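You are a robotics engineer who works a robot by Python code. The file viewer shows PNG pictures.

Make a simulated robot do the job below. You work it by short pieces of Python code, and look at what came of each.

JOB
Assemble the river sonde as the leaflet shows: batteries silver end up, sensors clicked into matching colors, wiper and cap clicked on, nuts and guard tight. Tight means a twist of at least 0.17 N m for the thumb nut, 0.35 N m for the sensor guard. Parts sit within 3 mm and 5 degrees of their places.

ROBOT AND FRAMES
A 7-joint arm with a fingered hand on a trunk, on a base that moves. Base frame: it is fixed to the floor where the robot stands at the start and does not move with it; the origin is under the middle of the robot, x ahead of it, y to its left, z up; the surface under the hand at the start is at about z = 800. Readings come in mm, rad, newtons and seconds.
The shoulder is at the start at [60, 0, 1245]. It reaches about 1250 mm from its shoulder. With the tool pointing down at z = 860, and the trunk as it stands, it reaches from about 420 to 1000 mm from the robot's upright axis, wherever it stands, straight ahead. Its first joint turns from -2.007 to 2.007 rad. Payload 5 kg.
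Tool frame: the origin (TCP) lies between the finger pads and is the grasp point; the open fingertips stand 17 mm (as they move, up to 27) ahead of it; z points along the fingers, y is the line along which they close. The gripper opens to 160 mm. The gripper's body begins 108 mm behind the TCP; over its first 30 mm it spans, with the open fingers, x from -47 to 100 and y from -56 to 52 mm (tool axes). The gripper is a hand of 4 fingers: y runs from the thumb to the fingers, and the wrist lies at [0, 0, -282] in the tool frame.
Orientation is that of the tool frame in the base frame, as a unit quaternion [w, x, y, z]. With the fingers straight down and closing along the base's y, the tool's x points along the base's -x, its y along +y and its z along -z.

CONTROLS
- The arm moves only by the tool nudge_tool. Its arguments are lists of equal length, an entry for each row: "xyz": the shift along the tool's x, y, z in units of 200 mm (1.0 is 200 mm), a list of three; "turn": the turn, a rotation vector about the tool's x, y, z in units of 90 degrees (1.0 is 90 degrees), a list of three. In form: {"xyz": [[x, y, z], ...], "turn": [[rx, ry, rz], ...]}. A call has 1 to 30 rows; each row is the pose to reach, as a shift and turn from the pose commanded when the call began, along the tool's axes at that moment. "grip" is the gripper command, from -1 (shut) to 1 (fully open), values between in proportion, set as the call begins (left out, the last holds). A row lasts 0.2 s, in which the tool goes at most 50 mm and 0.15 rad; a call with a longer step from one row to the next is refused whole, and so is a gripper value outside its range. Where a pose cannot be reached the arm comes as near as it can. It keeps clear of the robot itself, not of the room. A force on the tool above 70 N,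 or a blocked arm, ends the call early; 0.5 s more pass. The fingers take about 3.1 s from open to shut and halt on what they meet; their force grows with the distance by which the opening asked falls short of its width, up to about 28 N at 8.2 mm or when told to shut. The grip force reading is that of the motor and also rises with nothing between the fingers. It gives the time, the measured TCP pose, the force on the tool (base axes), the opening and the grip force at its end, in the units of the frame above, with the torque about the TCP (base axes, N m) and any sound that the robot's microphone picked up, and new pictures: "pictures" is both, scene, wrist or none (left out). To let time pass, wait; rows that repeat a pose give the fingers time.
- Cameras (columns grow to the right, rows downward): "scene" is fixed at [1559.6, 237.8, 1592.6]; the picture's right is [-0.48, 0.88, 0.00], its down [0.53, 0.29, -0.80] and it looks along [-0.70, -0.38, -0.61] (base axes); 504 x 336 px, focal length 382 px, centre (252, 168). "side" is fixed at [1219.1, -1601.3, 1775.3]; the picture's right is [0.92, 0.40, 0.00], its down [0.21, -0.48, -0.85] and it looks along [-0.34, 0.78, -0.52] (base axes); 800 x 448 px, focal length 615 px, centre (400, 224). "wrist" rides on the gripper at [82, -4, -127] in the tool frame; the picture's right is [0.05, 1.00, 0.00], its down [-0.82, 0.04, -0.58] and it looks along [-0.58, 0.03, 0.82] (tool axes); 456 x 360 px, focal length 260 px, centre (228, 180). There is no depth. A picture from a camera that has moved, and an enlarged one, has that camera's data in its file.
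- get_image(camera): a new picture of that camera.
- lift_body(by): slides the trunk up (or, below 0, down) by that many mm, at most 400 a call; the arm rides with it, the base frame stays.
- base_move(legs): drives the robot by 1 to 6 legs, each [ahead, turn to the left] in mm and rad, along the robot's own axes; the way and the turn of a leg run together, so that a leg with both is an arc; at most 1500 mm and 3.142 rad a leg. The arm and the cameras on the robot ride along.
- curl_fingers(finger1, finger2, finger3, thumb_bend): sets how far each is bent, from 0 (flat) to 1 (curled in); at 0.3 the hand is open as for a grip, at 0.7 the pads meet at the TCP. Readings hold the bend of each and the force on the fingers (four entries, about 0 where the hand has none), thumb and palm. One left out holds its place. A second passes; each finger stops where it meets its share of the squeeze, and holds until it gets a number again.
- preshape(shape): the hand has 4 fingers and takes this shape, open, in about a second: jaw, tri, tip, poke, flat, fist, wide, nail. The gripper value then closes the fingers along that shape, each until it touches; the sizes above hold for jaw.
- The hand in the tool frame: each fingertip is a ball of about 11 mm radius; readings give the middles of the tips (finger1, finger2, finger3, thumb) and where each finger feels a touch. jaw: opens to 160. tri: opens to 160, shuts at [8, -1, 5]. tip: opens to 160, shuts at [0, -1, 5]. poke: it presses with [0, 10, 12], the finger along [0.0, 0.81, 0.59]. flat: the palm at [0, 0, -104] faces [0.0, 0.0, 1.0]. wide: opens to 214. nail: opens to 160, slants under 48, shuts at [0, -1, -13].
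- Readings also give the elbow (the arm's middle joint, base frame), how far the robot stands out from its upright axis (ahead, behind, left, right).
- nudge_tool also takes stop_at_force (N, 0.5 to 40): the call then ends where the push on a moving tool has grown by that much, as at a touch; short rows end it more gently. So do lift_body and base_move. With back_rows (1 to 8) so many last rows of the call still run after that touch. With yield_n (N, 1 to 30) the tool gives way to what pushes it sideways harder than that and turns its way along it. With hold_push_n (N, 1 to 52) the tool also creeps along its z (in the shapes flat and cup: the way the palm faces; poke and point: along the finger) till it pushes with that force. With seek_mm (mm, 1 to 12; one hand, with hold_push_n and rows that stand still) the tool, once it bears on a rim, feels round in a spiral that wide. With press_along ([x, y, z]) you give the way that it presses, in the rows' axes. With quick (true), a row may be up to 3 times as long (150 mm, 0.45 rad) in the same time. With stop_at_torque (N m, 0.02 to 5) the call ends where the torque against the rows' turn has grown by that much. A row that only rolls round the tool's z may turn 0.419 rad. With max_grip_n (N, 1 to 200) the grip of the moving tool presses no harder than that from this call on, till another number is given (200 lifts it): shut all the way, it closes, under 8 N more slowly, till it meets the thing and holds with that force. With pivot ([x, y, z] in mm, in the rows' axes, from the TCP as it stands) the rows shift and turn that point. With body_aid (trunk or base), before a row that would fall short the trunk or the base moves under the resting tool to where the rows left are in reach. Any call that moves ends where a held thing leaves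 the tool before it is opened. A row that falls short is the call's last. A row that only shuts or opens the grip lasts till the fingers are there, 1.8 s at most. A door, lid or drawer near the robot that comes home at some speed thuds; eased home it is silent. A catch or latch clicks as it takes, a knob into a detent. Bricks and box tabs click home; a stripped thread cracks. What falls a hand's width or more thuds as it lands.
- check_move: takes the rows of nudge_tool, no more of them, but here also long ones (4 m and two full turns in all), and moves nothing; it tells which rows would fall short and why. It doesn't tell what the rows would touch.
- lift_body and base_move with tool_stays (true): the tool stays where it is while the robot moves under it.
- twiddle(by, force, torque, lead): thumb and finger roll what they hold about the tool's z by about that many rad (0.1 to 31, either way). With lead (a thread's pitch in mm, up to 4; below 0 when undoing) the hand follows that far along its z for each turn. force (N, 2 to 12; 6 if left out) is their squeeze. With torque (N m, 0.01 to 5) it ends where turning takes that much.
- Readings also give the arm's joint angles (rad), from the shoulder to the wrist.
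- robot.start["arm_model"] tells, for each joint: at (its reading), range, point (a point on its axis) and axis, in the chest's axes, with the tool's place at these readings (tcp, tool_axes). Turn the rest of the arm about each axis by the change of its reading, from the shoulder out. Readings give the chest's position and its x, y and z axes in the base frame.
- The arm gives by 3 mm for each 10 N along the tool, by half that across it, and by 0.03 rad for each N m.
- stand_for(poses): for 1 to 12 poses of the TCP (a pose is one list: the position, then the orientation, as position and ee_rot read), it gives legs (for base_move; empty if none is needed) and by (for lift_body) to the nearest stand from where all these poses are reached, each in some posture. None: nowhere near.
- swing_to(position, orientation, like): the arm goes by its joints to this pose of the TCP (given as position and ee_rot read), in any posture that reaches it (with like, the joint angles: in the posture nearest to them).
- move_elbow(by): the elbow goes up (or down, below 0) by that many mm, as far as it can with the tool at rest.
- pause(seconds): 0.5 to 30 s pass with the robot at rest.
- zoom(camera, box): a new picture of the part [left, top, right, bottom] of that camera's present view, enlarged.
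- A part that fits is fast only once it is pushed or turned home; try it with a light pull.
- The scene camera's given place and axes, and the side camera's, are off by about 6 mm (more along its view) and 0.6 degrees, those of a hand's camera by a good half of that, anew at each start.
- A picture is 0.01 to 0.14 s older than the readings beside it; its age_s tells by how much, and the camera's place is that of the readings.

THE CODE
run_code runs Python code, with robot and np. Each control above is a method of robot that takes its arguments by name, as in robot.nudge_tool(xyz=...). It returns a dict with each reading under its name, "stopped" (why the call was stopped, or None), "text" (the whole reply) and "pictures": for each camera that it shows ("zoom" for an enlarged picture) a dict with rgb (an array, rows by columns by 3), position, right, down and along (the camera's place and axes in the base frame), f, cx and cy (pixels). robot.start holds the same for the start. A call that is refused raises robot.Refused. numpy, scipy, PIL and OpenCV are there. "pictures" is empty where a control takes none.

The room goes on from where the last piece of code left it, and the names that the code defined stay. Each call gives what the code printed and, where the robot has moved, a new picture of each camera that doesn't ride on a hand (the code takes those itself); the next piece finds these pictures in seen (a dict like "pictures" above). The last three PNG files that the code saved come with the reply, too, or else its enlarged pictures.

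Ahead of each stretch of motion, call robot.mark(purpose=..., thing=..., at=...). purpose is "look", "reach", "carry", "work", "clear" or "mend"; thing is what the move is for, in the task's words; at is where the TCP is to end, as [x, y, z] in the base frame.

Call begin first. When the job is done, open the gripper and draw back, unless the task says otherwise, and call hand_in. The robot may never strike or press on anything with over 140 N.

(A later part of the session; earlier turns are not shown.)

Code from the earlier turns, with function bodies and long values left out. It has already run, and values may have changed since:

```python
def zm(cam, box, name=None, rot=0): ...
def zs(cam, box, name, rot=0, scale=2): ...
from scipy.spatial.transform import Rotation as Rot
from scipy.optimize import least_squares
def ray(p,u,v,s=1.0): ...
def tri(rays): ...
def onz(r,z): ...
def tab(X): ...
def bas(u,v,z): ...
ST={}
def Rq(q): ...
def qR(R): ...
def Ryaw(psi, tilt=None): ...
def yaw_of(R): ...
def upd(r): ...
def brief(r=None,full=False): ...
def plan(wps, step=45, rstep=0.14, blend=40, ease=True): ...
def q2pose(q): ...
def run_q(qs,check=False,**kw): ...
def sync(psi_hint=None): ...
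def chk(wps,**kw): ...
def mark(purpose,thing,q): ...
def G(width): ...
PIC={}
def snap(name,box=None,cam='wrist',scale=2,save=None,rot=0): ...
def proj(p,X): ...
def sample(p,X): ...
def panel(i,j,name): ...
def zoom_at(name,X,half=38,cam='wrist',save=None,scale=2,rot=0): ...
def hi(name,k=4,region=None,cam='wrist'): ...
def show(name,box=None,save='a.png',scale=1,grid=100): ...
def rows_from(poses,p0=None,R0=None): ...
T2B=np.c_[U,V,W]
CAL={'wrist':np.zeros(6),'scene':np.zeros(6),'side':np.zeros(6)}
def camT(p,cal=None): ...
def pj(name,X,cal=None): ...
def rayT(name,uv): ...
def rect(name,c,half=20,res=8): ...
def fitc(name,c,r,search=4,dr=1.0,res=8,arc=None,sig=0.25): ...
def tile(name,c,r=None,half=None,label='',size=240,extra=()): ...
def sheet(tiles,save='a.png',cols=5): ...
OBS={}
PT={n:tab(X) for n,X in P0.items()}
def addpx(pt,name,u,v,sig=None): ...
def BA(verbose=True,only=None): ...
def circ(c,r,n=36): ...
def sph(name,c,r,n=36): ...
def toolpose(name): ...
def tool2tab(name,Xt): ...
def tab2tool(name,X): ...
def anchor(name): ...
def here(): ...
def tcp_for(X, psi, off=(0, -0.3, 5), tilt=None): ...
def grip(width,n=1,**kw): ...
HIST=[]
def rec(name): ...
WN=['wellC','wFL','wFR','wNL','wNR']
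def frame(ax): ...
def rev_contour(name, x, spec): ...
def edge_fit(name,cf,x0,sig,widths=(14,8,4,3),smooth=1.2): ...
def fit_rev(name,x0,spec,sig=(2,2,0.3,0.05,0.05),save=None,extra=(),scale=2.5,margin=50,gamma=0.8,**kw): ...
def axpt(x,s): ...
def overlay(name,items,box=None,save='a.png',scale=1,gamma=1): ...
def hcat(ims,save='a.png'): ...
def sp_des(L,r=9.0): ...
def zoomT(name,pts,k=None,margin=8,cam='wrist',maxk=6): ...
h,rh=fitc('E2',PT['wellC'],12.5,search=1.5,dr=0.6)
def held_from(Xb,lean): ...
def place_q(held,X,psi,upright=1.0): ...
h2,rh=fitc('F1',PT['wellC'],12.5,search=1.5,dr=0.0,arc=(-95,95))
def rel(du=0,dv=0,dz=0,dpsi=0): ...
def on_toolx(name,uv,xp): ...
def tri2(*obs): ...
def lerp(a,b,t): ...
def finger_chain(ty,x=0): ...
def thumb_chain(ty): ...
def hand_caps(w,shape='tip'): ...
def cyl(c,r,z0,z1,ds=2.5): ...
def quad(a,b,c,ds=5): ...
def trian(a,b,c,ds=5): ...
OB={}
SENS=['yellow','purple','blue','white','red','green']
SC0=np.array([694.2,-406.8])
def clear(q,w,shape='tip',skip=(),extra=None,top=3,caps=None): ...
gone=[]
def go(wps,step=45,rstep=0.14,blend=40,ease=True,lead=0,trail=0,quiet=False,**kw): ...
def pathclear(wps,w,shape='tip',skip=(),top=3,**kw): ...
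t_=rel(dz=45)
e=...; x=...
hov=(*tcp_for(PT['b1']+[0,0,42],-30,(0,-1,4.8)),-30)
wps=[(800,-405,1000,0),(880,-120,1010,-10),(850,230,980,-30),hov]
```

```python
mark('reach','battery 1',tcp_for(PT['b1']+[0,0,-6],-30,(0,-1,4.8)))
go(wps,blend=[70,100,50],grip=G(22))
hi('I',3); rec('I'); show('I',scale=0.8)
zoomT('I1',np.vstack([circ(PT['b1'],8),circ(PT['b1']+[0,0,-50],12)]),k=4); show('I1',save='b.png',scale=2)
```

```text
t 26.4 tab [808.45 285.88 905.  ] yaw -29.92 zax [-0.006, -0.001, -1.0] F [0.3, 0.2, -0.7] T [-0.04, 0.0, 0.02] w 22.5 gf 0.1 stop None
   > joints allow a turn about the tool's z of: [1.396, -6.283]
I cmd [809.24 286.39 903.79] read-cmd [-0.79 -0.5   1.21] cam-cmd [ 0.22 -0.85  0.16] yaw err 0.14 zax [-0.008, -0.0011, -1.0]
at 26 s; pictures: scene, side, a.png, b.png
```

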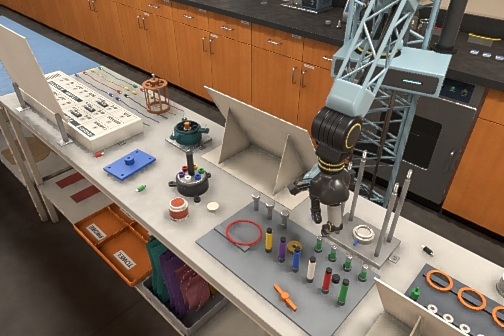

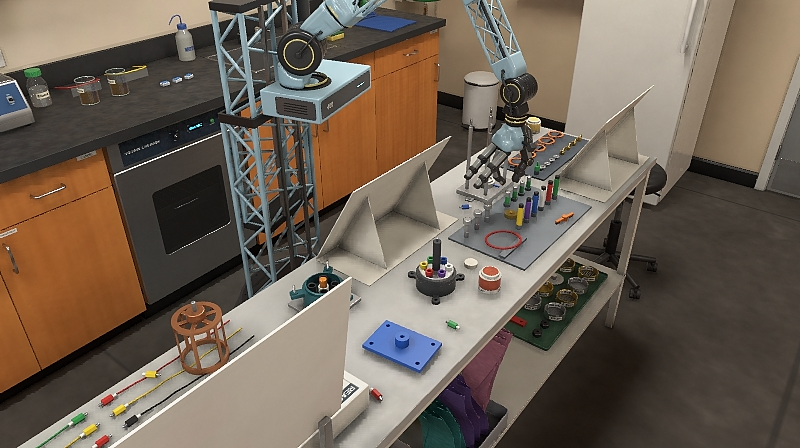

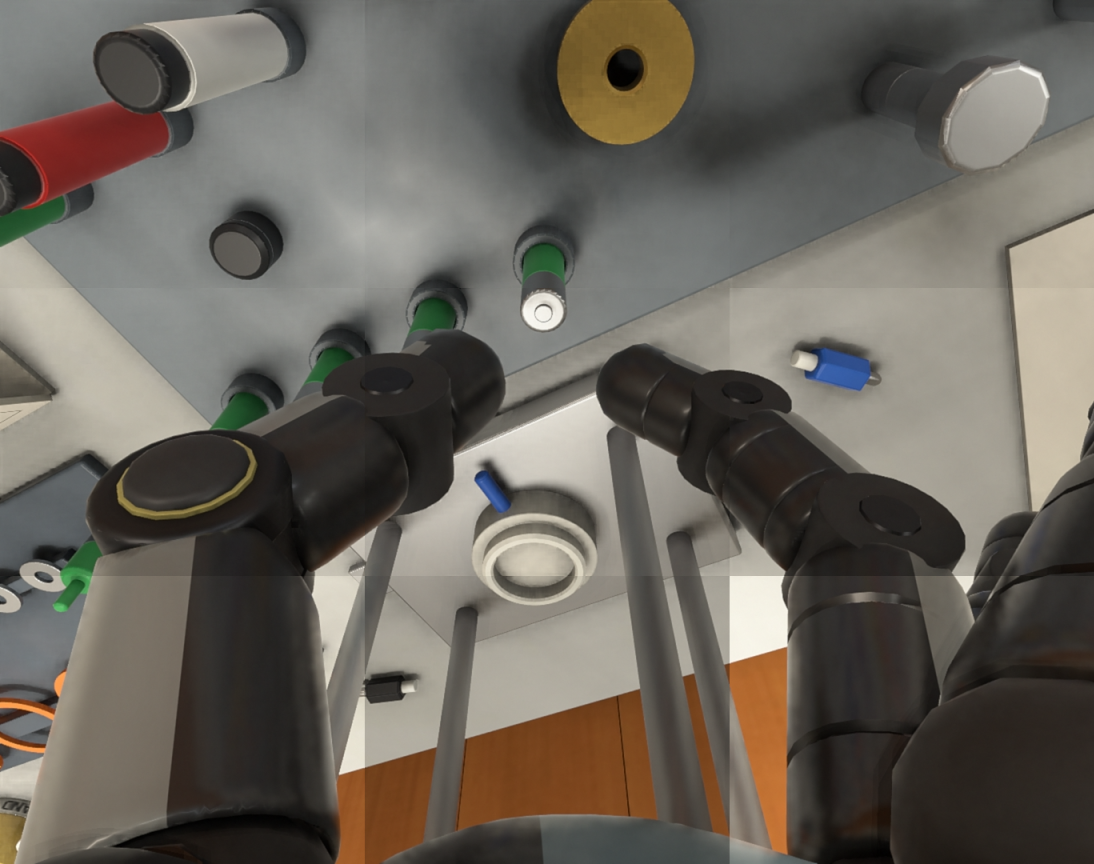

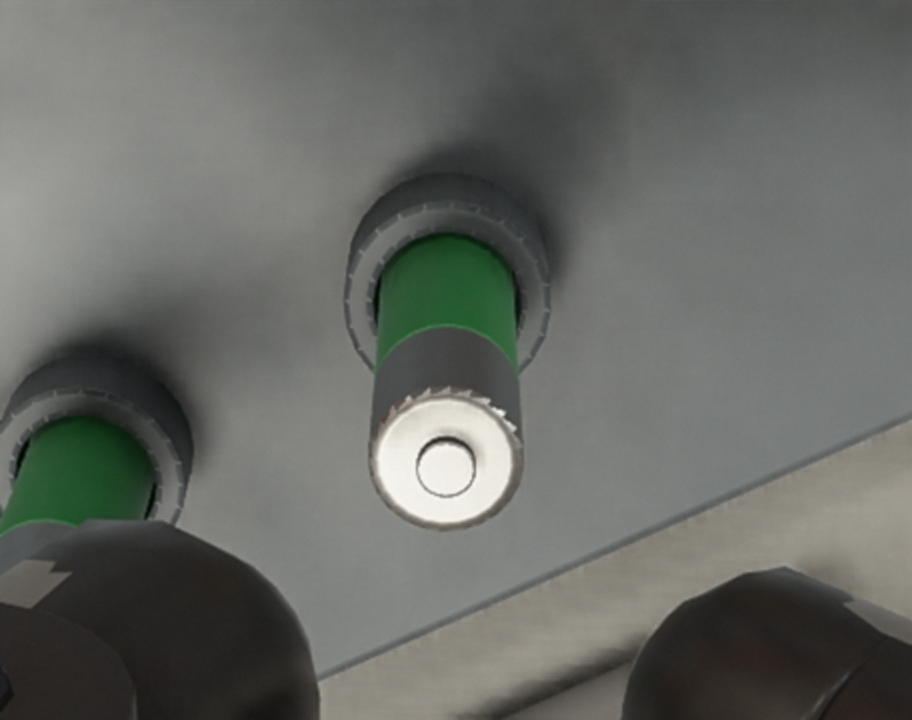

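```python
def viewid(p): return tuple(np.round(p['position'],2))
VOFF={}
def camT(p,cal=None,voff=None):
    c=(cal or CAL)[p['cam']]
    if 'M' not in p:
        M=np.c_[p['right'],p['down'],p['along']]
        u_,s_,vt=np.linalg.svd(M); p['M']=u_@vt
    M=p['M']
    o=np.array(p['position'],float)+M@c[:3]
    M=M@Rot.from_rotvec(np.radians(c[3:6])).as_matrix()
    o=T2B.T@o
    if cal is not None and 'voff' in cal and p['cam']=='wrist': o=o+cal['voff'].get(viewid(p),0)
    return o, T2B.T@M
def BA(verbose=True,only=None):
    names=[n for n in OBS if len({(PIC[k]['cam'],viewid(PIC[k])) for k in OBS[n]})>=2]
    for n in names:
        if n not in PT: PT[n]=tri([rayT(k,uv) for k,(uv,_) in OBS[n].items()])[0]
    cams=['wrist','scene','side']
    byp={}
    for i,n in enumerate(names):
        for k,(uv,s) in OBS[n].items(): byp.setdefault(k,[]).append((i,uv,s))
    views=sorted({viewid(PIC[k]) for k in byp if PIC[k]['cam']=='wrist'}); nv=len(views)
    prior={}
    for k in byp:
        p=PIC[k]
        if p['cam']=='wrist': prior[viewid(p)]=(tab(p['tp'])-toolpose(k)[0])/2 if 'tp' in p else np.zeros(3)
    pr=np.array([prior[v] for v in views])
    x0=np.r_[np.concatenate([CAL[c] for c in cams]),pr.ravel(),np.concatenate([PT[n] for n in names])]
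    byp={k:(np.array([a[0] for a in v]),np.array([a[1] for a in v]),np.array([a[2] for a in v])) for k,v in byp.items()}
    o0=18+3*nv
    def f(x):
        cal={c:x[6*i:6*i+6] for i,c in enumerate(cams)}; P=x[o0:].reshape(-1,3); vo=x[18:o0].reshape(-1,3)
        cal['voff']=dict(zip(views,vo))
        res=[cal['wrist']/np.array([3,3,3,.4,.4,.4]),cal['scene']/np.array([6,6,10,.6,.6,.6]),cal['side']/np.array([6,6,10,.6,.6,.6]),((vo-pr)/np.array([.45,.45,.3])).ravel()]
        for k,(ii,uv,s) in byp.items(): res.append(((pj(k,P[ii],cal)-uv)/s[:,None]).ravel())
        return np.concatenate(res)
    s=least_squares(f,x0,loss='soft_l1',f_scale=1.5)
    for i,c in enumerate(cams): CAL[c]=s.x[6*i:6*i+6]
    for i,n in enumerate(names): PT[n]=s.x[o0+3*i:o0+3+3*i]
    VOFF.clear(); VOFF.update(dict(zip(views,s.x[18:o0].reshape(-1,3)))); cal=dict(CAL,voff=VOFF)
    C=np.linalg.inv(s.jac.T@s.jac); sd=np.sqrt(np.diag(C))
    if verbose:
        for i,c in enumerate(cams): print(c,CAL[c],'+-',sd[6*i:6*i+6])
        for i,n in enumerate(names):
            if only is None or n in only: print(n,PT[n],{k:round(float(np.linalg.norm(pj(k,PT[n],cal)-uv)),1) for k,(uv,_) in OBS[n].items()})
def addX(pt,name,X,sig=1.0): addpx(pt,name,*pj(name,X),sig)
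for n,(x_,y_) in {'weight':(626,68),'nut3':(996,115),'s_white':(130,71),'cap':(238,249)}.items(): addpx(n,'I',x_/0.8,y_/0.8,2)
addpx('b1','I1',445/2,467/2,1.5); addpx('cap','sc_tray2',574/2,364/2,1.0)
addX('wellC','E2',h,1.0); addX('wellC','F1',h2,1.5); OBS['wellC'].pop('E')
tl=[]
for n in ['wFL','wFR','wNL','wNR']:
    for nm in ['E2','H1']:
        if nm=='H1' and n[1]=='N': continue
        c1,r1=fitc(nm,PT[n],10.4,search=1.2,dr=0.2); addX(n,nm,c1,1.0); tl.append(tile(nm,c1,r1,label=n+nm)); print(n,nm,c1,r1)
    OBS[n].pop('E')
addX('des','D',[987.96,106.84,847.91],1.5); addX('des','C',[989,105.79,847.9],1.5)
for k in ['sc_tray','sd_tray','B']: OBS['des'][k]=(OBS['des'][k][0],3)
BA(only=['b1','b2','b3','b4','des','weight','cap','nut3','s_white']+WN); sheet(tl,cols=6)
```

```text
wFL E2 [ 713.39 -386.67  858.67] 10.410000000000002
wFL H1 [ 714.83 -387.29  858.67] 10.410000000000002
wFR E2 [ 713.79 -426.59  858.34] 10.36
wFR H1 [ 715.35 -427.41  858.34] 10.33
wNL E2 [ 673.93 -387.19  859.1 ] 10.490000000000002
wNR E2 [ 674.04 -426.9   858.8 ] 10.370000000000003
wrist [-1.08  0.92  1.86 -0.14 -0.11 -0.05] +- [0.96 1.86 2.43 0.14 0.14 0.1 ]
scene [ 1.45 -6.   -5.82  0.75  0.22 -0.32] +- [3.06 3.82 2.93 0.17 0.14 0.15]
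side [-2.12  3.79  1.15 -0.04  0.05  0.2 ] +- [3.75 4.86 2.92 0.17 0.13 0.13]
nut3 [810.   166.97 867.34] {'sc_tray': 0.9, 'sd_tray': 0.8, 'B': 0.5, 'C': 1.3, 'I': 1.8}
des [989.25 105.8  849.24] {'sc_tray': 0.7, 'sd_tray': 1.7, 'B': 1.6, 'C': 1.1, 'D': 0.8}
s_white [905.73 329.86 889.12] {'sc_tray2': 0.2, 'sd_tray': 0.4, 'I': 0.3}
weight [852.52 238.64 820.2 ] {'sc_tray': 0.7, 'sd_tray': 0.5, 'B': 0.8, 'I': 0.1}
b1 [809.92 287.66 857.54] {'sc_tray2': 0.4, 'sd_tray': 0.5, 'B': 1.8, 'I1': 0.9}
b2 [810.33 332.57 857.3 ] {'sc_tray2': 0.5, 'sd_tray': 0.4}
b3 [810.9  377.59 857.91] {'sc_tray2': 0.3, 'sd_tray': 0.3}
b4 [810.84 423.04 857.74] {'sc_tray2': 0.1, 'sd_tray': 0.1}
wellC [ 694.04 -406.99  854.  ] {'sc_base': 0.8, 'sd_guard': 0.3, 'S0': 0.3, 'E2': 0.3, 'F1': 0.6}
wFL [ 713.68 -387.06  858.95] {'S0': 0.4, 'sc_base': 0.9, 'sd_guard': 0.9, 'E2': 0.1, 'H1': 0.0}
wFR [ 713.97 -427.01  858.38] {'S0': 0.4, 'sc_base': 0.4, 'sd_guard': 0.5, 'E2': 0.3, 'H1': 0.7}
wNL [ 674.23 -387.49  859.3 ] {'S0': 0.6, 'sc_base': 0.4, 'sd_guard': 0.3, 'E2': 0.1}
wNR [ 674.26 -427.14  858.94] {'S0': 1.2, 'sc_base': 0.8, 'sd_guard': 0.7, 'E2': 0.2}
cap [863.09 376.91 822.56] {'I': 1.0, 'sc_tray2': 0.7}
at 26 s; pictures: a.png
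```

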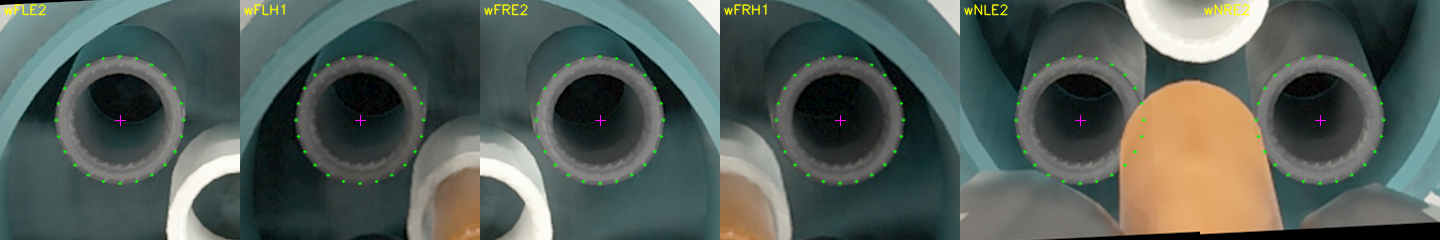

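```python
def camoff(name): return toolpose(name)[0]-tab(ST['cp'])
bX=onz(rayT('I1',(445/2,467/2)),857.5); print(bX,bX-camoff('I1'),PT['b1'])
bt=(bX-camoff('I1')+PT['b1'])/2
PIN=np.array([0,-1.0,4.8])
qg=(*tcp_for([bt[0],bt[1],856.5-6],-30,PIN),-30); print(qg,clear(qg,22,skip=['b1']))
go([qg],step=25)
def sp_bat(L=None,s1=36): 
    s=[('c',0.6,7.0,110,250),('s',16,s1,7.0)]
    if L: s.append(('c',L-0.6,7.0,-70,70))
    return s
zoomT('J1',np.vstack([circ(PT['b1'],16),circ(PT['b1']+[0,0,-50],12)])); rec('J1')
x,e=fit_rev('J1',[*PT['b1'][:2],856.5,0,0],sp_bat(),sig=(2,2,0.3,0.005,0.005),save='a.png',margin=130,scale=2); print(x,e,'tool',tab2tool('J1',x[:3]),ST['r']['fingertips'])
```

```text
[810.95 287.58 857.5 ] [810.73 288.43 857.34] [809.92 287.66 857.54]
(np.float64(809.8222185425029), np.float64(287.17635330666894), np.float64(855.3), -30) [(4.6, 'nut3', 'o'), (5.9, 'b2', 't0'), (18.9, 'pole0', 'body')]
t 27.5 tab [810.57 287.28 855.6 ] yaw -29.92 zax [-0.008, 0.001, -1.0] F [-0.9, -0.3, 0.4] T [0.05, -0.01, 0.0] w 22.5 gf 0.2 stop None
   > joints allow a turn about the tool's z of: [1.396, -6.283]
J1 cmd [809.82 287.18 855.3 ] read-cmd [0.74 0.1  0.3 ] cam-cmd [0.63 0.4  1.3 ] yaw err 0.06 zax [-0.0057, -0.0003, -1.0]
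[811.18 288.1  856.53   0.     0.  ] 0.5523616120779958 tool [ 0.37 -0.82  0.07] [[29.9, 124.4, -14.8], [-0.4, 21.4, 6.0], [-30.3, 125.0, -14.7], [0.4, -23.8, 3.6]]
at 27 s; pictures: scene, side, a.png
```

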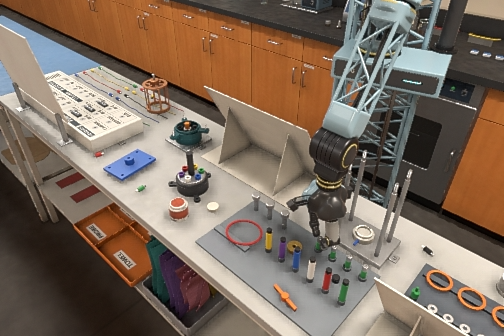

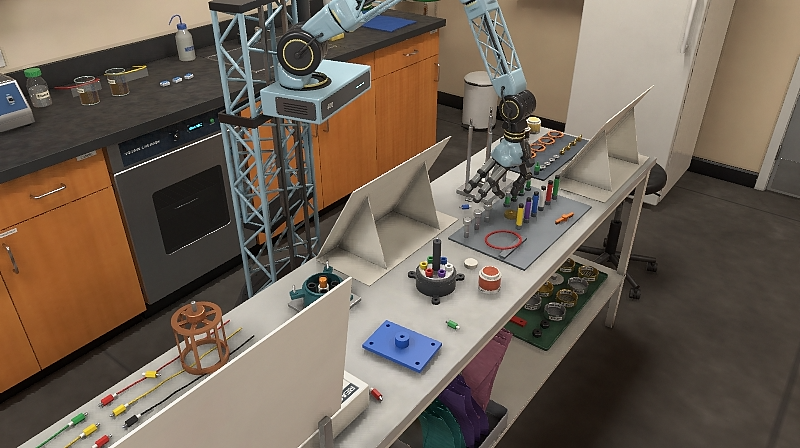

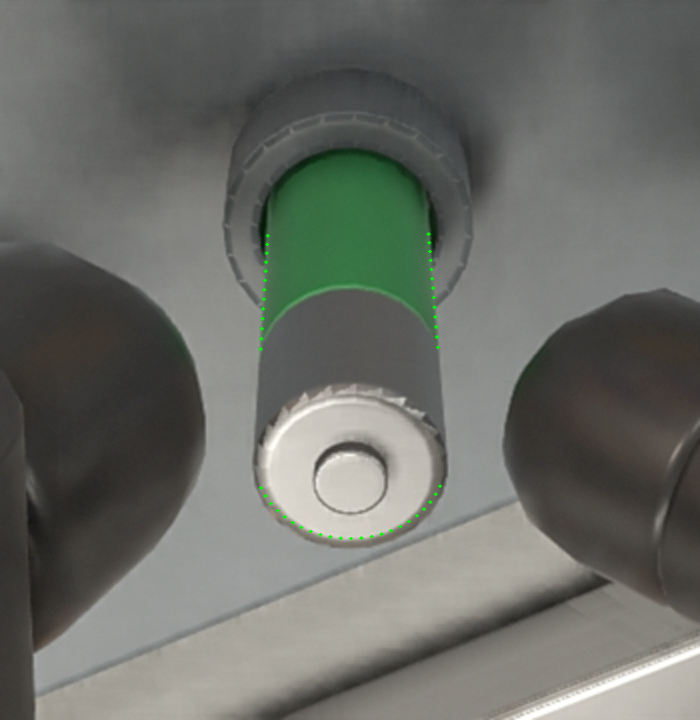

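```python
def bat_model(y,L=None,s1=36):
    # y: top(3), lean(2), s_boundary, r_face
    sp=[('c',0,y[6],0,354),('c',-1.2,2.6,100,260),('c',y[5],7.0,-70,70),('s',18,s1,7.0)]
    if L: sp.append(('c',L-0.6,7.0,-70,70))
    return sp
cf=lambda y: rev_contour('J1',y,bat_model(y))
y0,e=edge_fit('J1',cf,[811,288,856.0,0,0,16,6.3],[2,2,0.2,0.001,0.001,3,0.5],widths=(10,6,4,3)); print(y0,e,tab2tool('J1',y0[:3]))
P=cf(y0)[0]; uv=pj('J1',P); imA=overlay('J1',[P],np.r_[uv.min(0)-30,uv.max(0)+30],save=None,scale=3)
grip(0,max_grip_n=12)
zoomT('J2',np.vstack([circ(PT['b1'],16),circ(PT['b1']+[0,0,-50],12)]))
cf=lambda y: rev_contour('J2',y,bat_model(y))
y1,e=edge_fit('J2',cf,y0,[2,2,0.2,0.05,0.05,0.001,0.001]); print(y1[:3],np.round(y1[3:5],4).tolist(),e,tab2tool('J2',y1[:3]))
topT=tab2tool('J2',y1[:3])
c0=tab(ST['cp'])
hov=(*tcp_for([*PT['wFR'][:2],858.8+14+44],-45,PIN),-45)
wps=[(c0[0],c0[1],905,-30),(865,215,985,-30),(880,-120,1025,-35),(800,-425,1000,-45),hov]
print(pathclear(wps,14,blend=[30,50,100,60],top=5,skip=['b1']))
mark('carry','battery 1',tcp_for([*PT['wFR'][:2],876],-45,PIN))
go(wps,blend=[30,50,100,60])
top=tool2tab(snap('K') and 'K',topT); rec('K')
zoomT('K1',np.vstack([circ(top,12),circ(PT['wFR'],12)]))
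cf=lambda y: rev_contour('K1',y,bat_model(y,L=50,s1=46))
y2,e=edge_fit('K1',cf,[*top,0,0,*y0[5:]],[2,2,0.2,0.05,0.05,0.001,0.001]); print(y2[:3],np.round(y2[3:5],4).tolist(),e,tab2tool('K1',y2[:3]))
h,rh=fitc('K1',PT['wFR'],10.4,search=2.5,dr=0.0,arc=(-45-110,-45+110)); print(h,'hole-bottom',h-axpt(y2,50))
hcat([imA,overlay('K1',[cf(y2)[0],circ(h,rh)],save=None,scale=2.2)])
zoomT('K_sc',np.vstack([circ(top,12),circ(PT['wFR'],12)]),cam='scene'); zoomT('K_sd',np.vstack([circ(top,12),circ(PT['wFR'],12)]),cam='side')
hcat([overlay(n,[rev_contour(n,y2,[('s',5,48,7),('c',49.4,7,-70,70)])[0]],save=None,scale=1.5) for n in ['K_sc','K_sd']],'b.png')
```

```text
[810.74 288.36 856.05   0.     0.    15.1    6.5 ] 0.4850137605959034 [-0.14 -0.83  0.55]
t 29.0 tab [810.66 287.3  855.6 ] yaw -29.92 zax [-0.004, 0.001, -1.0] F [-0.2, -0.6, -0.5] T [-0.01, -0.02, 0.02] w 10.2 gf 12.1 stop None
   > mean force: [0.32, -0.03, 0.0]
   > touch: [-, [-0.2, 6.8, 5.0], -, [-0.1, -6.7, 4.4]]
   > joints allow a turn about the tool's z of: [1.396, -6.283]
   tips [-0.9, 14.7, 6.1] [0.5, -16.5, 4.2] [0.0, 10.6, 0.1, 0.0, 10.5, 0.1]
[809.52 287.35 856.13] [0.0226, 0.0418] 0.5427004192619109 [-0.71  0.72  0.47]
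[(5.3, 'nut3', 'o', [810.0, 287.0, 863.0, -30.0]), (9.7, 'b2', 't0', [810.0, 287.0, 863.0, -30.0]), (18.9, 'pole0', 'body', [810.0, 287.0, 863.0, -30.0]), (35.0, 'studR', 'o', [713.0, -428.0, 922.0, -45.0]), (35.7, 'des', 't0', [713.0, -428.0, 922.0, -45.0])]
t 34.0 tab [ 712.46 -427.26  921.9 ] yaw -45.10 zax [-0.001, -0.002, -1.0] F [-0.3, 0.4, -0.4] T [-0.02, -0.02, 0.0] w 10.1 gf 11.8 stop None
   > touch: [-, [-0.1, 7.3, 4.9], -, [-0.1, -7.0, 4.2]]
   > joints allow a turn about the tool's z of: [2.094, -5.411]
K cmd [ 713.27 -427.72  921.6 ] read-cmd [-0.81  0.46  0.3 ] cam-cmd [-0.19  0.2   0.22] yaw err -0.06 zax [-0.0007, -0.0004, -1.0]
[ 712.13 -427.72  921.44] [0.0358, 0.0365] 0.7401642265223118 [-0.53  0.82  0.39]
[ 715.06 -426.46  858.38] hole-bottom [  1.15  -0.56 -13.12]
at 34 s; pictures: scene, side, a.png, b.png
```

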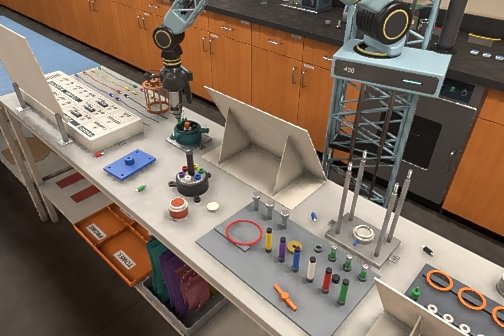

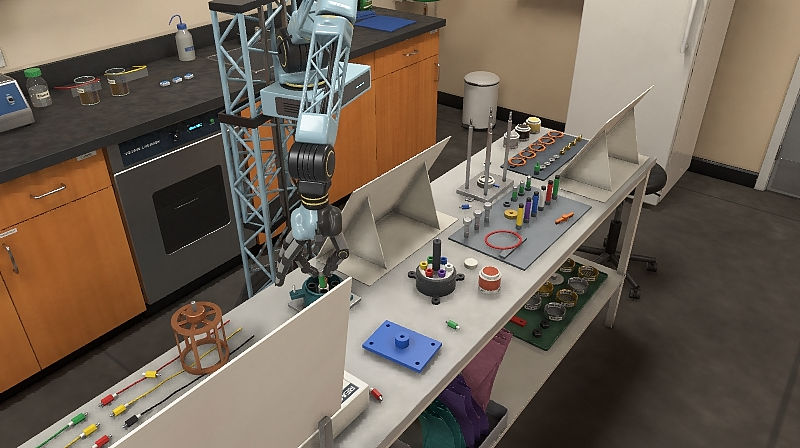

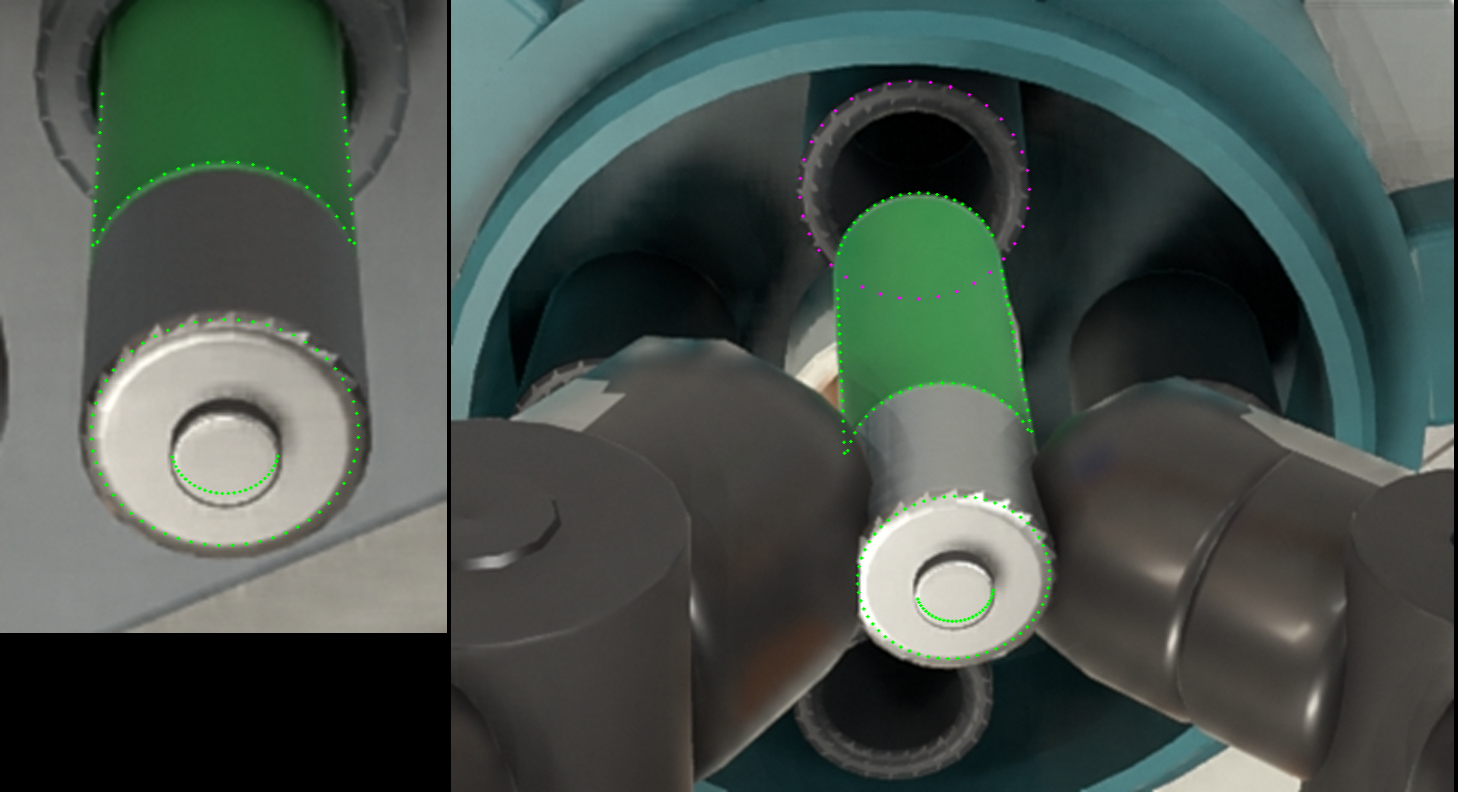

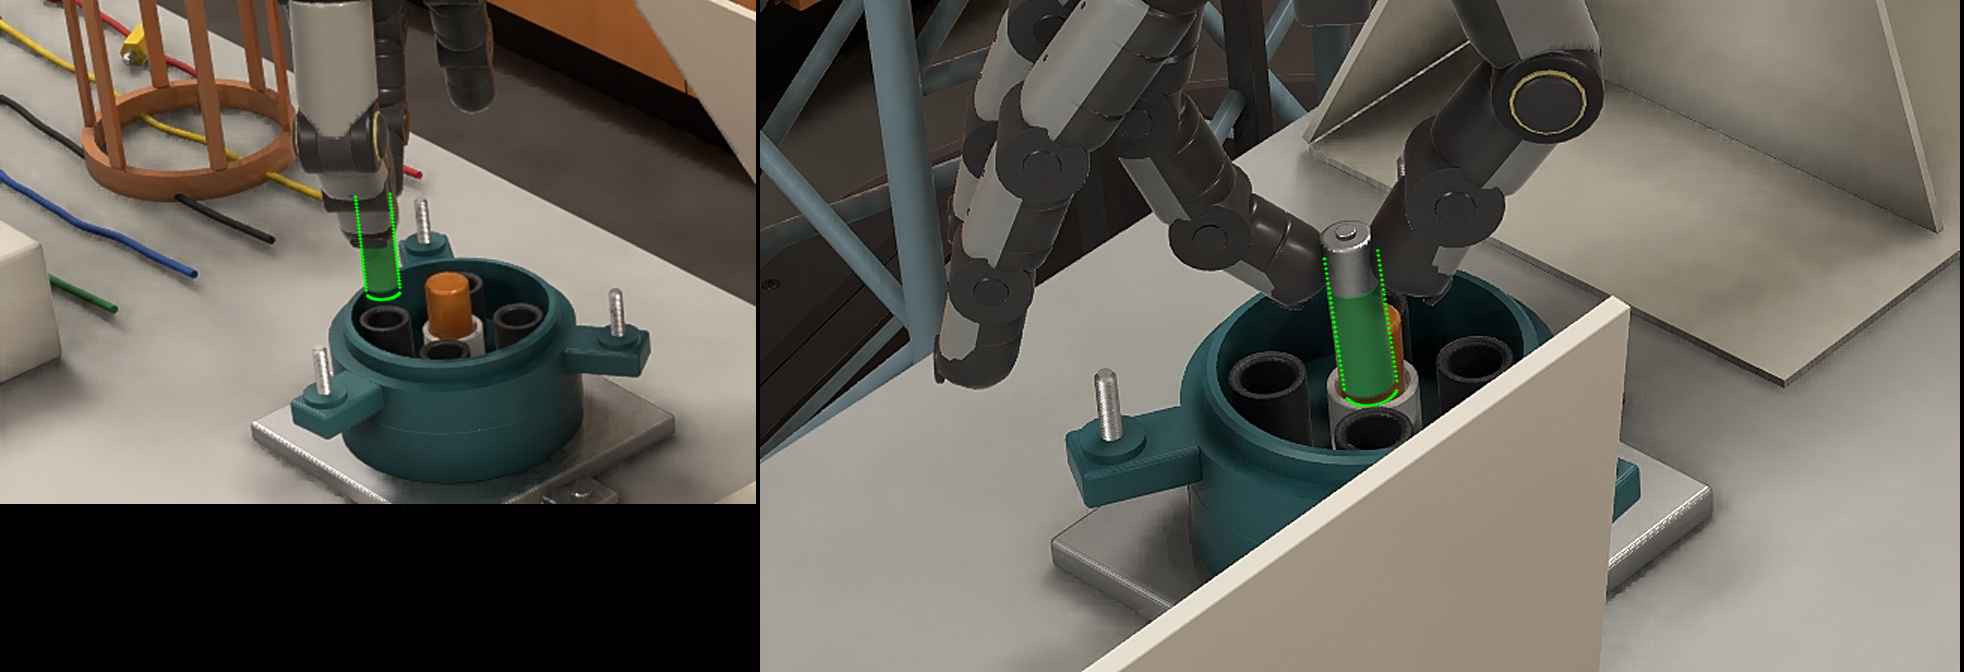

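```python
held=held_from(axpt(y2,50),y2[3:5]); print(held)
qa=place_q(held,h+[0,0,4],-45); qb=place_q(held,h+[0,0,-31],-45)
print(qa,clear(place_q(held,h+[0,0,-28],-45),22,skip=['wFR']))
r=go([qa,qb],step=5,rstep=0.025,ease=False,blend=1,stop_at_force=3)
print(r['finger forces'])
snap('L'); rec('L')
zoomT('L1',circ([*PT['wFR'][:2],872],25)); show('L1',scale=2)
```

```text
(array([-0.83, -1.75, 50.1 ]), array([-0.  , -0.05,  1.  ]))
(np.float64(716.2114853281602), np.float64(-426.4555502079245), np.float64(912.5029658130503), -45, array([-2.93,  0.03,  0.  ])) [(2.1, 'base', 't0'), (11.5, 'studR', 'o'), (12.8, 'wFL', 't0')]
t 36.7 tab [ 715.21 -426.32  880.9 ] yaw -45.16 zax [-0.038, -0.035, -0.999] F [-0.7, 1.1, 1.6] T [0.0, 0.0, 0.02] w 10.1 gf 12.0 stop stopped in row 10: the force on the tool changed by as much as was asked; the commanded pose now lies on the row's line, as far along as the tool got
   > touch: [-, [-0.3, 7.1, 5.1], -, [-0.2, -5.9, 4.3]]
   > joints allow a turn about the tool's z of: [2.094, -5.411]
   > stopped in row 10: the force on the tool changed by as much as was asked; the commanded pose now lies on the row's line, as far along as the tool got
[0.0, 11.0, 0.1, 0.0, 11.0, 0.0]
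L cmd [ 715.21 -426.32  880.9 ] read-cmd [0. 0. 0.] cam-cmd [ 0.58 -0.21  0.95] yaw err 0.03 zax [-0.0409, -0.0388, -0.9984]
at 37 s; pictures: scene, side, a.png
```

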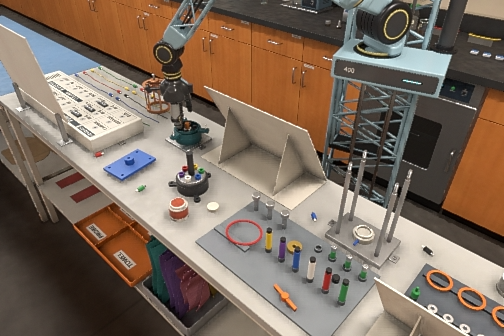

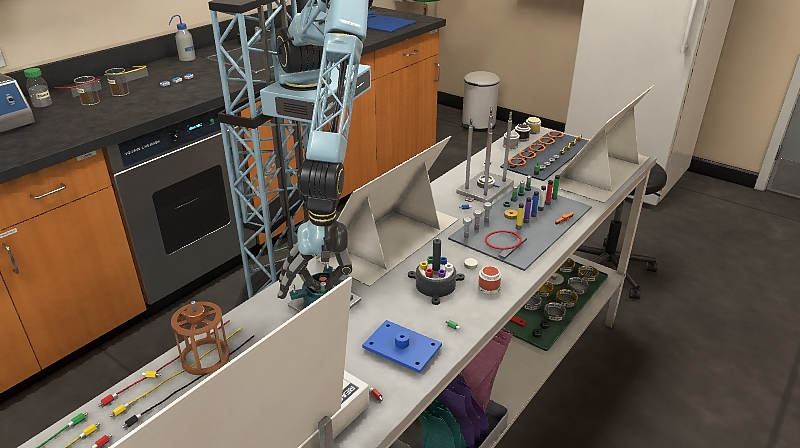

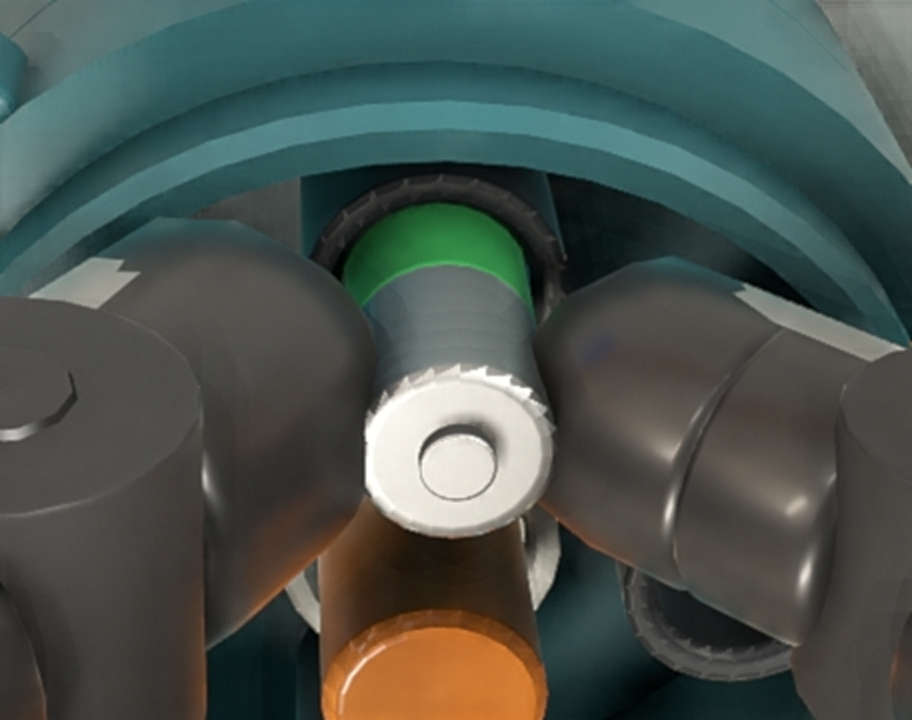

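```python
def run_q(qs,check=False,**kw):
    r=None
    nch=int(np.ceil(len(qs)/30)); sz=int(np.ceil(len(qs)/nch))
    for i in range(0,len(qs),sz):
        ch=qs[i:i+sz]; poses=[q2pose(q) for q in ch]
        st=np.r_[tab(ST['cp']),ST['psi'],ST['tilt']]
        xyz,turn=rows_from(poses)
        r=upd(robot.nudge_tool(xyz=xyz,turn=turn,**kw))
        if r['stopped'] and 'lies on the row' in r['stopped'] and 'hold_push_n' not in kw and 'yield_n' not in kw:
            A=np.array([st]+list(ch)); D=np.vstack([A[j]+np.outer(np.linspace(0,1,50),A[j+1]-A[j]) for j in range(len(A)-1)])
            y=yaw_of(ST['R']); dy=(D[:,3]-y+180)%360-180
            import re; m=re.search(r'row (\d+)',r['stopped']); jr=int(m.group(1)) if m else len(ch)
            cost=np.linalg.norm(D[:,:3]-tab(ST['p']),axis=1)**2+(dy*2)**2; cost[50*jr:]=1e9; cost[:max(0,50*(jr-8))]=1e9
            q=D[np.argmin(cost)]; ST['cp'],ST['cR']=q2pose(q); ST['psi']=q[3]; ST['tilt']=q[4:7]; break
        elif r['stopped'] or 'hold_push_n' in kw or 'yield_n' in kw:
            sync(ch[-1][3])
            if r['stopped']: break
        else:
            ST['cp'],ST['cR']=poses[-1]; ST['psi']=ch[-1][3]; ST['tilt']=ch[-1][4:7]
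    return r
def setcmd(q):
    q=np.r_[q[:4],q[4] if len(q)==5 else (q[4:7] if len(q)>5 else [0,0,0])]; ST['cp'],ST['cR']=q2pose(q); ST['psi']=q[3]; ST['tilt']=q[4:7]
setcmd((qb[0],qb[1]+0.2,881.2,-45,qb[4]))
PIN=np.array([0,0.3,4.8])
OB.pop('b1'); OB['bFR']=cyl(PT['wFR'],7,858,882)
BY={'b1':287.7,'b2':332.7,'b3':377.7,'b4':422.7}
def bat_q(b,psi,dz=0): return (*tcp_for([810.4,BY[b],850.0+dz],psi,PIN),psi)
for psi in (-22,-25,-28): print(psi,clear(bat_q('b2',psi),22,skip=['b2']))
for psi in (-25,-30,-35,-40): print(psi,clear(bat_q('b4',psi),22,skip=['b4','b2']))
t_=rel(dz=35)
mark('clear','battery 1',t_)
go([(*t_[:4],np.zeros(3))],lead=1,grip=G(22))
zoomT('M1',circ([694,-407,865],50)); rec('M1'); show('M1',save='b.png',scale=1.5)
psi=-26
wps=[(800,-420,1000,-45),(880,-120,1010,-35),(850,270,980,psi),bat_q('b2',psi,60),bat_q('b2',psi)]
print(pathclear(wps,22,blend=[70,100,50,25],top=5,skip=['b2']))
```

```text
-22 [(2.0, 'b3', 't0'), (12.9, 'pole0', 'o'), (17.9, 'nut3', 'o')]
-25 [(3.2, 'b3', 't0'), (9.2, 'pole0', 'o'), (18.6, 'plate', 'o')]
-28 [(4.5, 'b3', 't0'), (5.3, 'pole0', 'o'), (18.3, 'plate', 'o')]
-25 [(3.4, 'b3', 'f0'), (11.2, 'pole0', 'o'), (18.4, 'plate', 'o')]
-30 [(5.9, 'b3', 'f0'), (18.4, 'plate', 'o'), (18.8, 'pole0', 'o')]
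-35 [(8.5, 'b3', 'f0'), (14.1, 'pole1', 'o'), (18.4, 'plate', 'o')]
-40 [(9.0, 'pole1', 'o'), (11.0, 'pole0', 'o'), (11.2, 'b3', 'f0')]
t 38.4 tab [ 716.   -425.79  916.  ] yaw -45.00 zax [-0.005, -0.003, -1.0] F [0.2, -0.3, -0.2] T [0.0, 0.03, 0.01] w 24.8 gf 0.1 stop None
   > joints allow a turn about the tool's z of: [2.094, -5.411]
M1 cmd [ 716.21 -426.26  916.2 ] read-cmd [-0.21  0.46 -0.2 ] cam-cmd [-0.26  0.92  1.35] yaw err -0.10 zax [-0.0054, -0.0014, -1.0]
[(3.7, 'b3', 't0', [811.0, 333.0, 855.0, -26.0]), (7.9, 'pole0', 'o', [811.0, 333.0, 891.0, -26.0]), (18.5, 'plate', 'o', [811.0, 333.0, 855.0, -26.0]), (23.6, 'nut3', 'o', [811.0, 333.0, 855.0, -26.0]), (24.3, 'bFR', 'f0', [722.0, -426.0, 922.0, -45.0])]
at 38 s; pictures: scene, side, b.png
```

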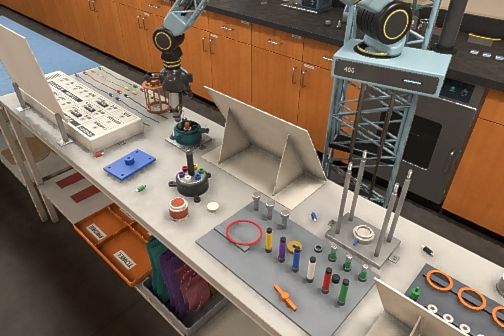

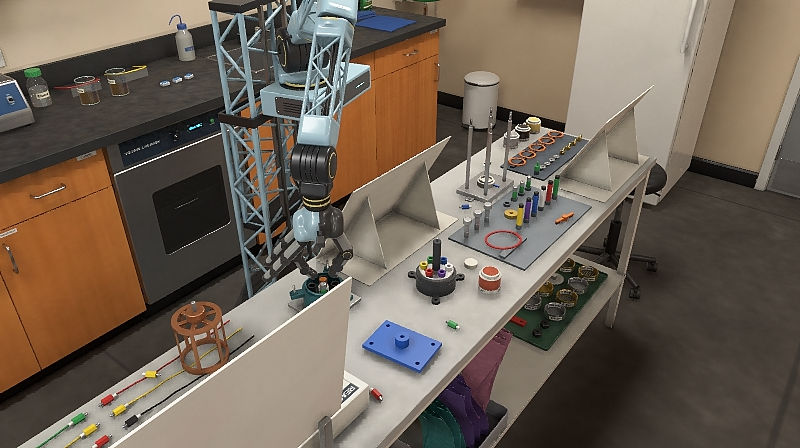

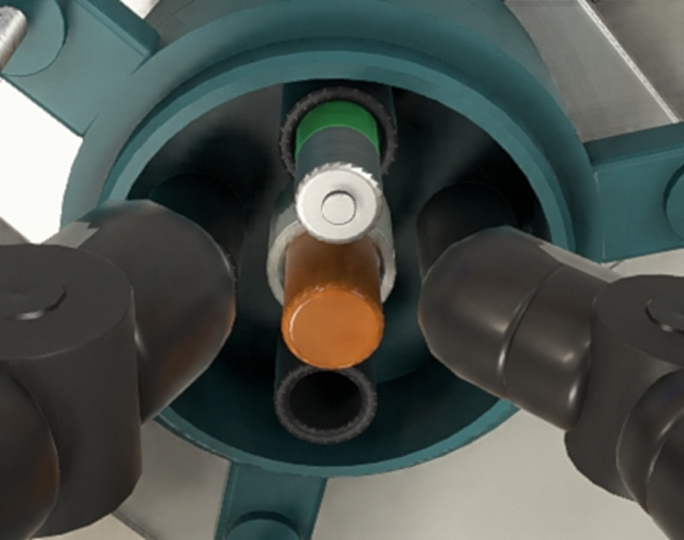

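```python
def plan(wps,step=45,rstep=0.14,blend=40,ease=True):
    st=np.r_[tab(ST['cp']),ST['psi'],ST['tilt']]
    Q=[st]+[np.r_[w_[:4],(w_[4] if len(w_)>4 else [0,0,0])] for w_ in wps]
    Q=[np.array(q,float) for q in Q]
    sp=list(step) if hasattr(step,'__len__') else [step]*len(wps)
    dense=[Q[0]]; S=[]
    for i in range(1,len(Q)):
        a,b=Q[i-1],Q[i]; last=dense[-1]
        if i<len(Q)-1:
            c=Q[i+1]; l1=np.linalg.norm((b-a)[:3]); l2=np.linalg.norm((c-b)[:3])
            bl=blend[i-1] if hasattr(blend,'__len__') else blend
            f1=min(0.5,bl/max(l1,1e-6)); f2=min(0.5,bl/max(l2,1e-6))
            s=b+(a-b)*f1; e=b+(c-b)*f2
            dense+=[last+(s-last)*t for t in np.linspace(0,1,60)[1:]]; S+=[sp[i-1]]*59
            ts=np.linspace(0,1,30)[1:]
            dense+=[(1-t)**2*s+2*t*(1-t)*b+t*t*e for t in ts]; S+=list(sp[i-1]+(sp[i]-sp[i-1])*ts)
        else:
            dense+=[last+(b-last)*t for t in np.linspace(0,1,60)[1:]]; S+=[sp[i-1]]*59
    D=np.array(dense); d=np.diff(D,axis=0)
    c=np.maximum(np.linalg.norm(d[:,:3],axis=1)/np.array(S),np.radians(np.linalg.norm(d[:,3:],axis=1))/rstep)
    s=np.r_[0,np.cumsum(c)]; L=s[-1]
    if L<1e-6: return [Q[-1]]
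    if ease and L>1.0:
        n=int(np.ceil(L+1.0)); v=np.ones(n); v[0]=0.55; v[-1]=0.45
        ss=np.cumsum(v)/v.sum()*L
    else:
        n=max(1,int(np.ceil(L))); ss=np.linspace(0,L,n+1)[1:]
    return [np.array([np.interp(x,s,D[:,j]) for j in range(7)]) for x in ss]
def check_bat(nm,b,save='a.png'):
    X=np.array([810.4,BY[b],856.0])
    zoomT(nm,np.vstack([circ(X,16),circ(X+[0,0,-50],12)])); rec(nm)
    cf=lambda y: rev_contour(nm,y,bat_model(y))
    y,e=edge_fit(nm,cf,[*(X+camoff(nm)*[1,1,0]),0,0,*y0[5:]],[2,2,0.2,0.01,0.01,0.001,0.001],widths=(20,10,5,3))
    t=tab2tool(nm,y[:3]); print('top in tool',t,'lean',np.round(y[3:5],3).tolist(),e)
    overlay(nm,[cf(y)[0]],save=save,scale=1.5); return t
mark('reach','battery 2',bat_q('b2',psi))
go(wps,blend=[70,100,50,25],step=[45,48,48,35,20])
topT=check_bat('N1','b2'); print(ST['r']['finger forces'])
```

```text
t 43.7 tab [811.72 333.97 854.6 ] yaw -26.33 zax [0.0, 0.0, -1.0] F [0.5, -0.4, -0.7] T [0.0, -0.01, 0.03] w 22.8 gf 0.1 stop None
   > joints allow a turn about the tool's z of: [1.396, -6.283]
N1 cmd [810.53 332.97 854.8 ] read-cmd [ 1.19  1.   -0.2 ] cam-cmd [ 1.3  -0.4  -1.41] yaw err -0.28 zax [0.0008, 0.0013, -1.0]
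top in tool [ 0.99  0.55 -2.58] lean [-0.004, 0.01] 0.8370301256752053
[0.0, 0.0, 0.1, 0.1, 0.1, 0.0]
at 44 s; pictures: scene, side, a.png
```

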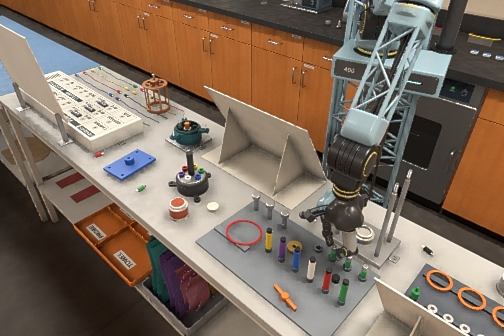

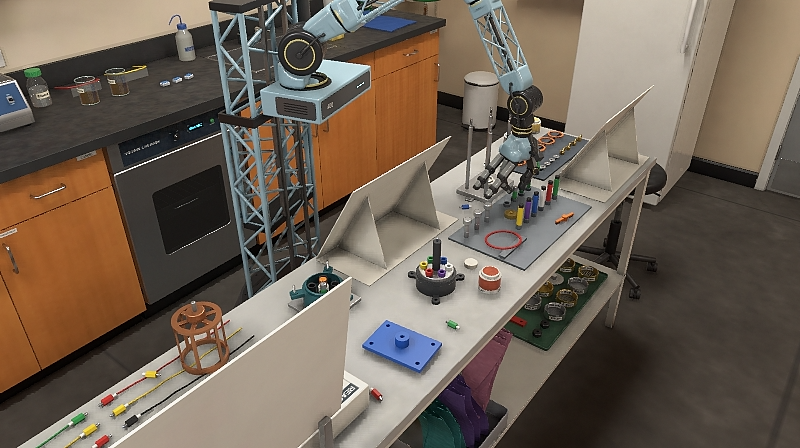

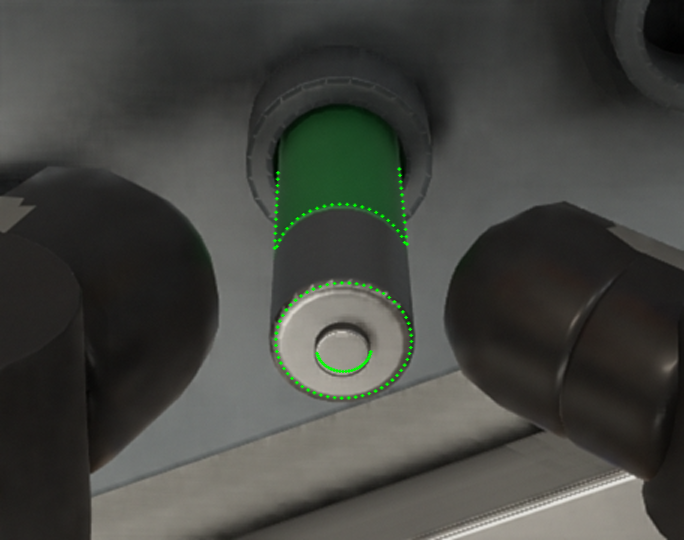

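```python
FUSE={'on':True,'cmd':True}
def fuse(name):
    p=PIC[name]
    if p['cam']!='wrist' or 'raw' in p: return
    p['raw']=np.array(p['position'],float); o=T2B@toolpose(name)[0]
    p['camtcp']=o.copy()
    f=(o+ST['p']+ST['cp'])/3 if (FUSE['cmd'] and np.linalg.norm(ST['cp']-(o+ST['p'])/2)<2.5) else (o+ST['p'])/2
    p['position']=p['raw']+f-o; p['tp']=f
_snap=snap; _hi=hi
def snap(name,*a,**k):
    p=_snap(name,*a,**k); fuse(name); return p
def hi(name,*a,**k):
    p=_hi(name,*a,**k); fuse(name); return p
def rec(name):
    o,R=toolpose(name); oc=tab(PIC[name]['camtcp'])
    HIST.append((name,tab(ST['cp']),tab(ST['p']),oc,ST['psi']))
    print(name,'cmd',tab(ST['cp']),'read-cmd',tab(ST['p'])-tab(ST['cp']),'cam-cmd',oc-tab(ST['cp']),'yaw err %.2f'%((np.degrees(np.arctan2(R[1,0],R[0,0]))-ST['psi']+180)%360-180),'zax',np.round(R[:,2],4).tolist())
def carry_bat(nm,wn,psi_pick,psi,i):
    c0=tab(ST['cp'])
    hov=(*tcp_for([*PT[wn][:2],858.8+14+44],psi,PIN),psi)
    wps=[(c0[0],c0[1],910,psi_pick),(865,c0[1]-60,985,psi_pick),(885,-120,1025,psi_pick+(psi-psi_pick)*0.5),(810,-425,1000,psi),(hov[0],hov[1],hov[2]+30,psi),hov]
    pc=pathclear(wps,14,blend=[25,50,100,60,25],top=4,skip=[nm]); print(pc)
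    assert pc[0][0]>3
    mark('carry','battery %d'%i,tcp_for([*PT[wn][:2],876],psi,PIN))
    go(wps,blend=[25,50,100,60,25],step=[28,45,48,48,45,30])
def look_bat(nm,wn,topT,arc):
    snap(nm); top=tool2tab(nm,topT); rec(nm)
    zoomT(nm,np.vstack([circ(top,12),circ(PT[wn],12)]))
    cf=lambda y: rev_contour(nm,y,bat_model(y,L=50,s1=46))
    y,e=edge_fit(nm,cf,[*top,0,0,*y0[5:]],[2,2,0.2,0.05,0.05,0.001,0.001],widths=(20,12,6,3)); print('top tool',tab2tool(nm,y[:3]),'lean',np.round(y[3:5],4).tolist(),e)
    h,rh=fitc(nm,[*PT[wn][:2],858.8],10.4,search=2.5,dr=0.0,arc=(ST['psi']-arc,ST['psi']+arc)); print('hole',h,'hole-bottom',h-axpt(y,50))
    overlay(nm,[cf(y)[0],circ(h,rh)],save='a.png',scale=2)
    return y,h
topT=check_bat('N1','b2',save=None)
grip(0,max_grip_n=12)
carry_bat('b2','wNL',-26,-45,2); OB.pop('b2')
y2,h=look_bat('O1','wNL',topT,110)
```

```text
N1 cmd [810.53 332.97 854.8 ] read-cmd [ 1.19  1.   -0.2 ] cam-cmd [ 1.3  -0.4  -1.41] yaw err -0.28 zax [0.0008, 0.0013, -1.0]
top in tool [ 0.48  0.5  -1.7 ] lean [-0.002, 0.006] 0.6722564190663907
t 44.8 tab [811.87 333.8  854.4 ] yaw -26.33 zax [0.0, 0.0, -1.0] F [-0.1, 0.4, 0.0] T [-0.01, 0.0, 0.01] w 11.2 gf 12.6 stop None
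   > mean force: [-0.1, -0.21, 0.14]
   > touch: [-, [0.9, 7.4, 5.9], -, [-1.0, -6.5, 3.9]]
   > joints allow a turn about the tool's z of: [1.396, -6.283]
   tips [0.1, 15.0, 6.7] [0.5, -16.8, 4.6] [0.1, 7.5, 0.0, 0.0, 7.3, 0.0]
[(7.9, 'b3', 't0', [811.0, 333.0, 863.0, -26.0]), (7.9, 'pole0', 'o', [811.0, 333.0, 863.0, -26.0]), (25.0, 'nut3', 'o', [811.0, 333.0, 863.0, -26.0]), (26.7, 'plate', 'o', [811.0, 333.0, 863.0, -26.0])]
t 50.1 tab [ 674.48 -387.54  921.8 ] yaw -44.84 zax [-0.002, -0.006, -1.0] F [-0.1, 0.3, -0.1] T [0.0, 0.01, 0.0] w 11.6 gf 12.3 stop None
   > touch: [-, [0.9, 6.8, 5.0], -, [-0.9, -6.4, 4.3]]
   > joints allow a turn about the tool's z of: [2.269, -5.411]
O1 cmd [ 674.44 -387.27  921.6 ] read-cmd [ 0.04 -0.26  0.2 ] cam-cmd [ 1.59 -1.07  0.14] yaw err 0.12 zax [-0.0009, -0.0039, -1.0]
top tool [-0.4   0.55 -1.77] lean [0.0219, 0.03] 0.7186247378626043
hole [ 674.95 -386.44  858.8 ] hole-bottom [ -0.46  -0.11 -14.72]
at 50 s; pictures: scene, side, a.png
```

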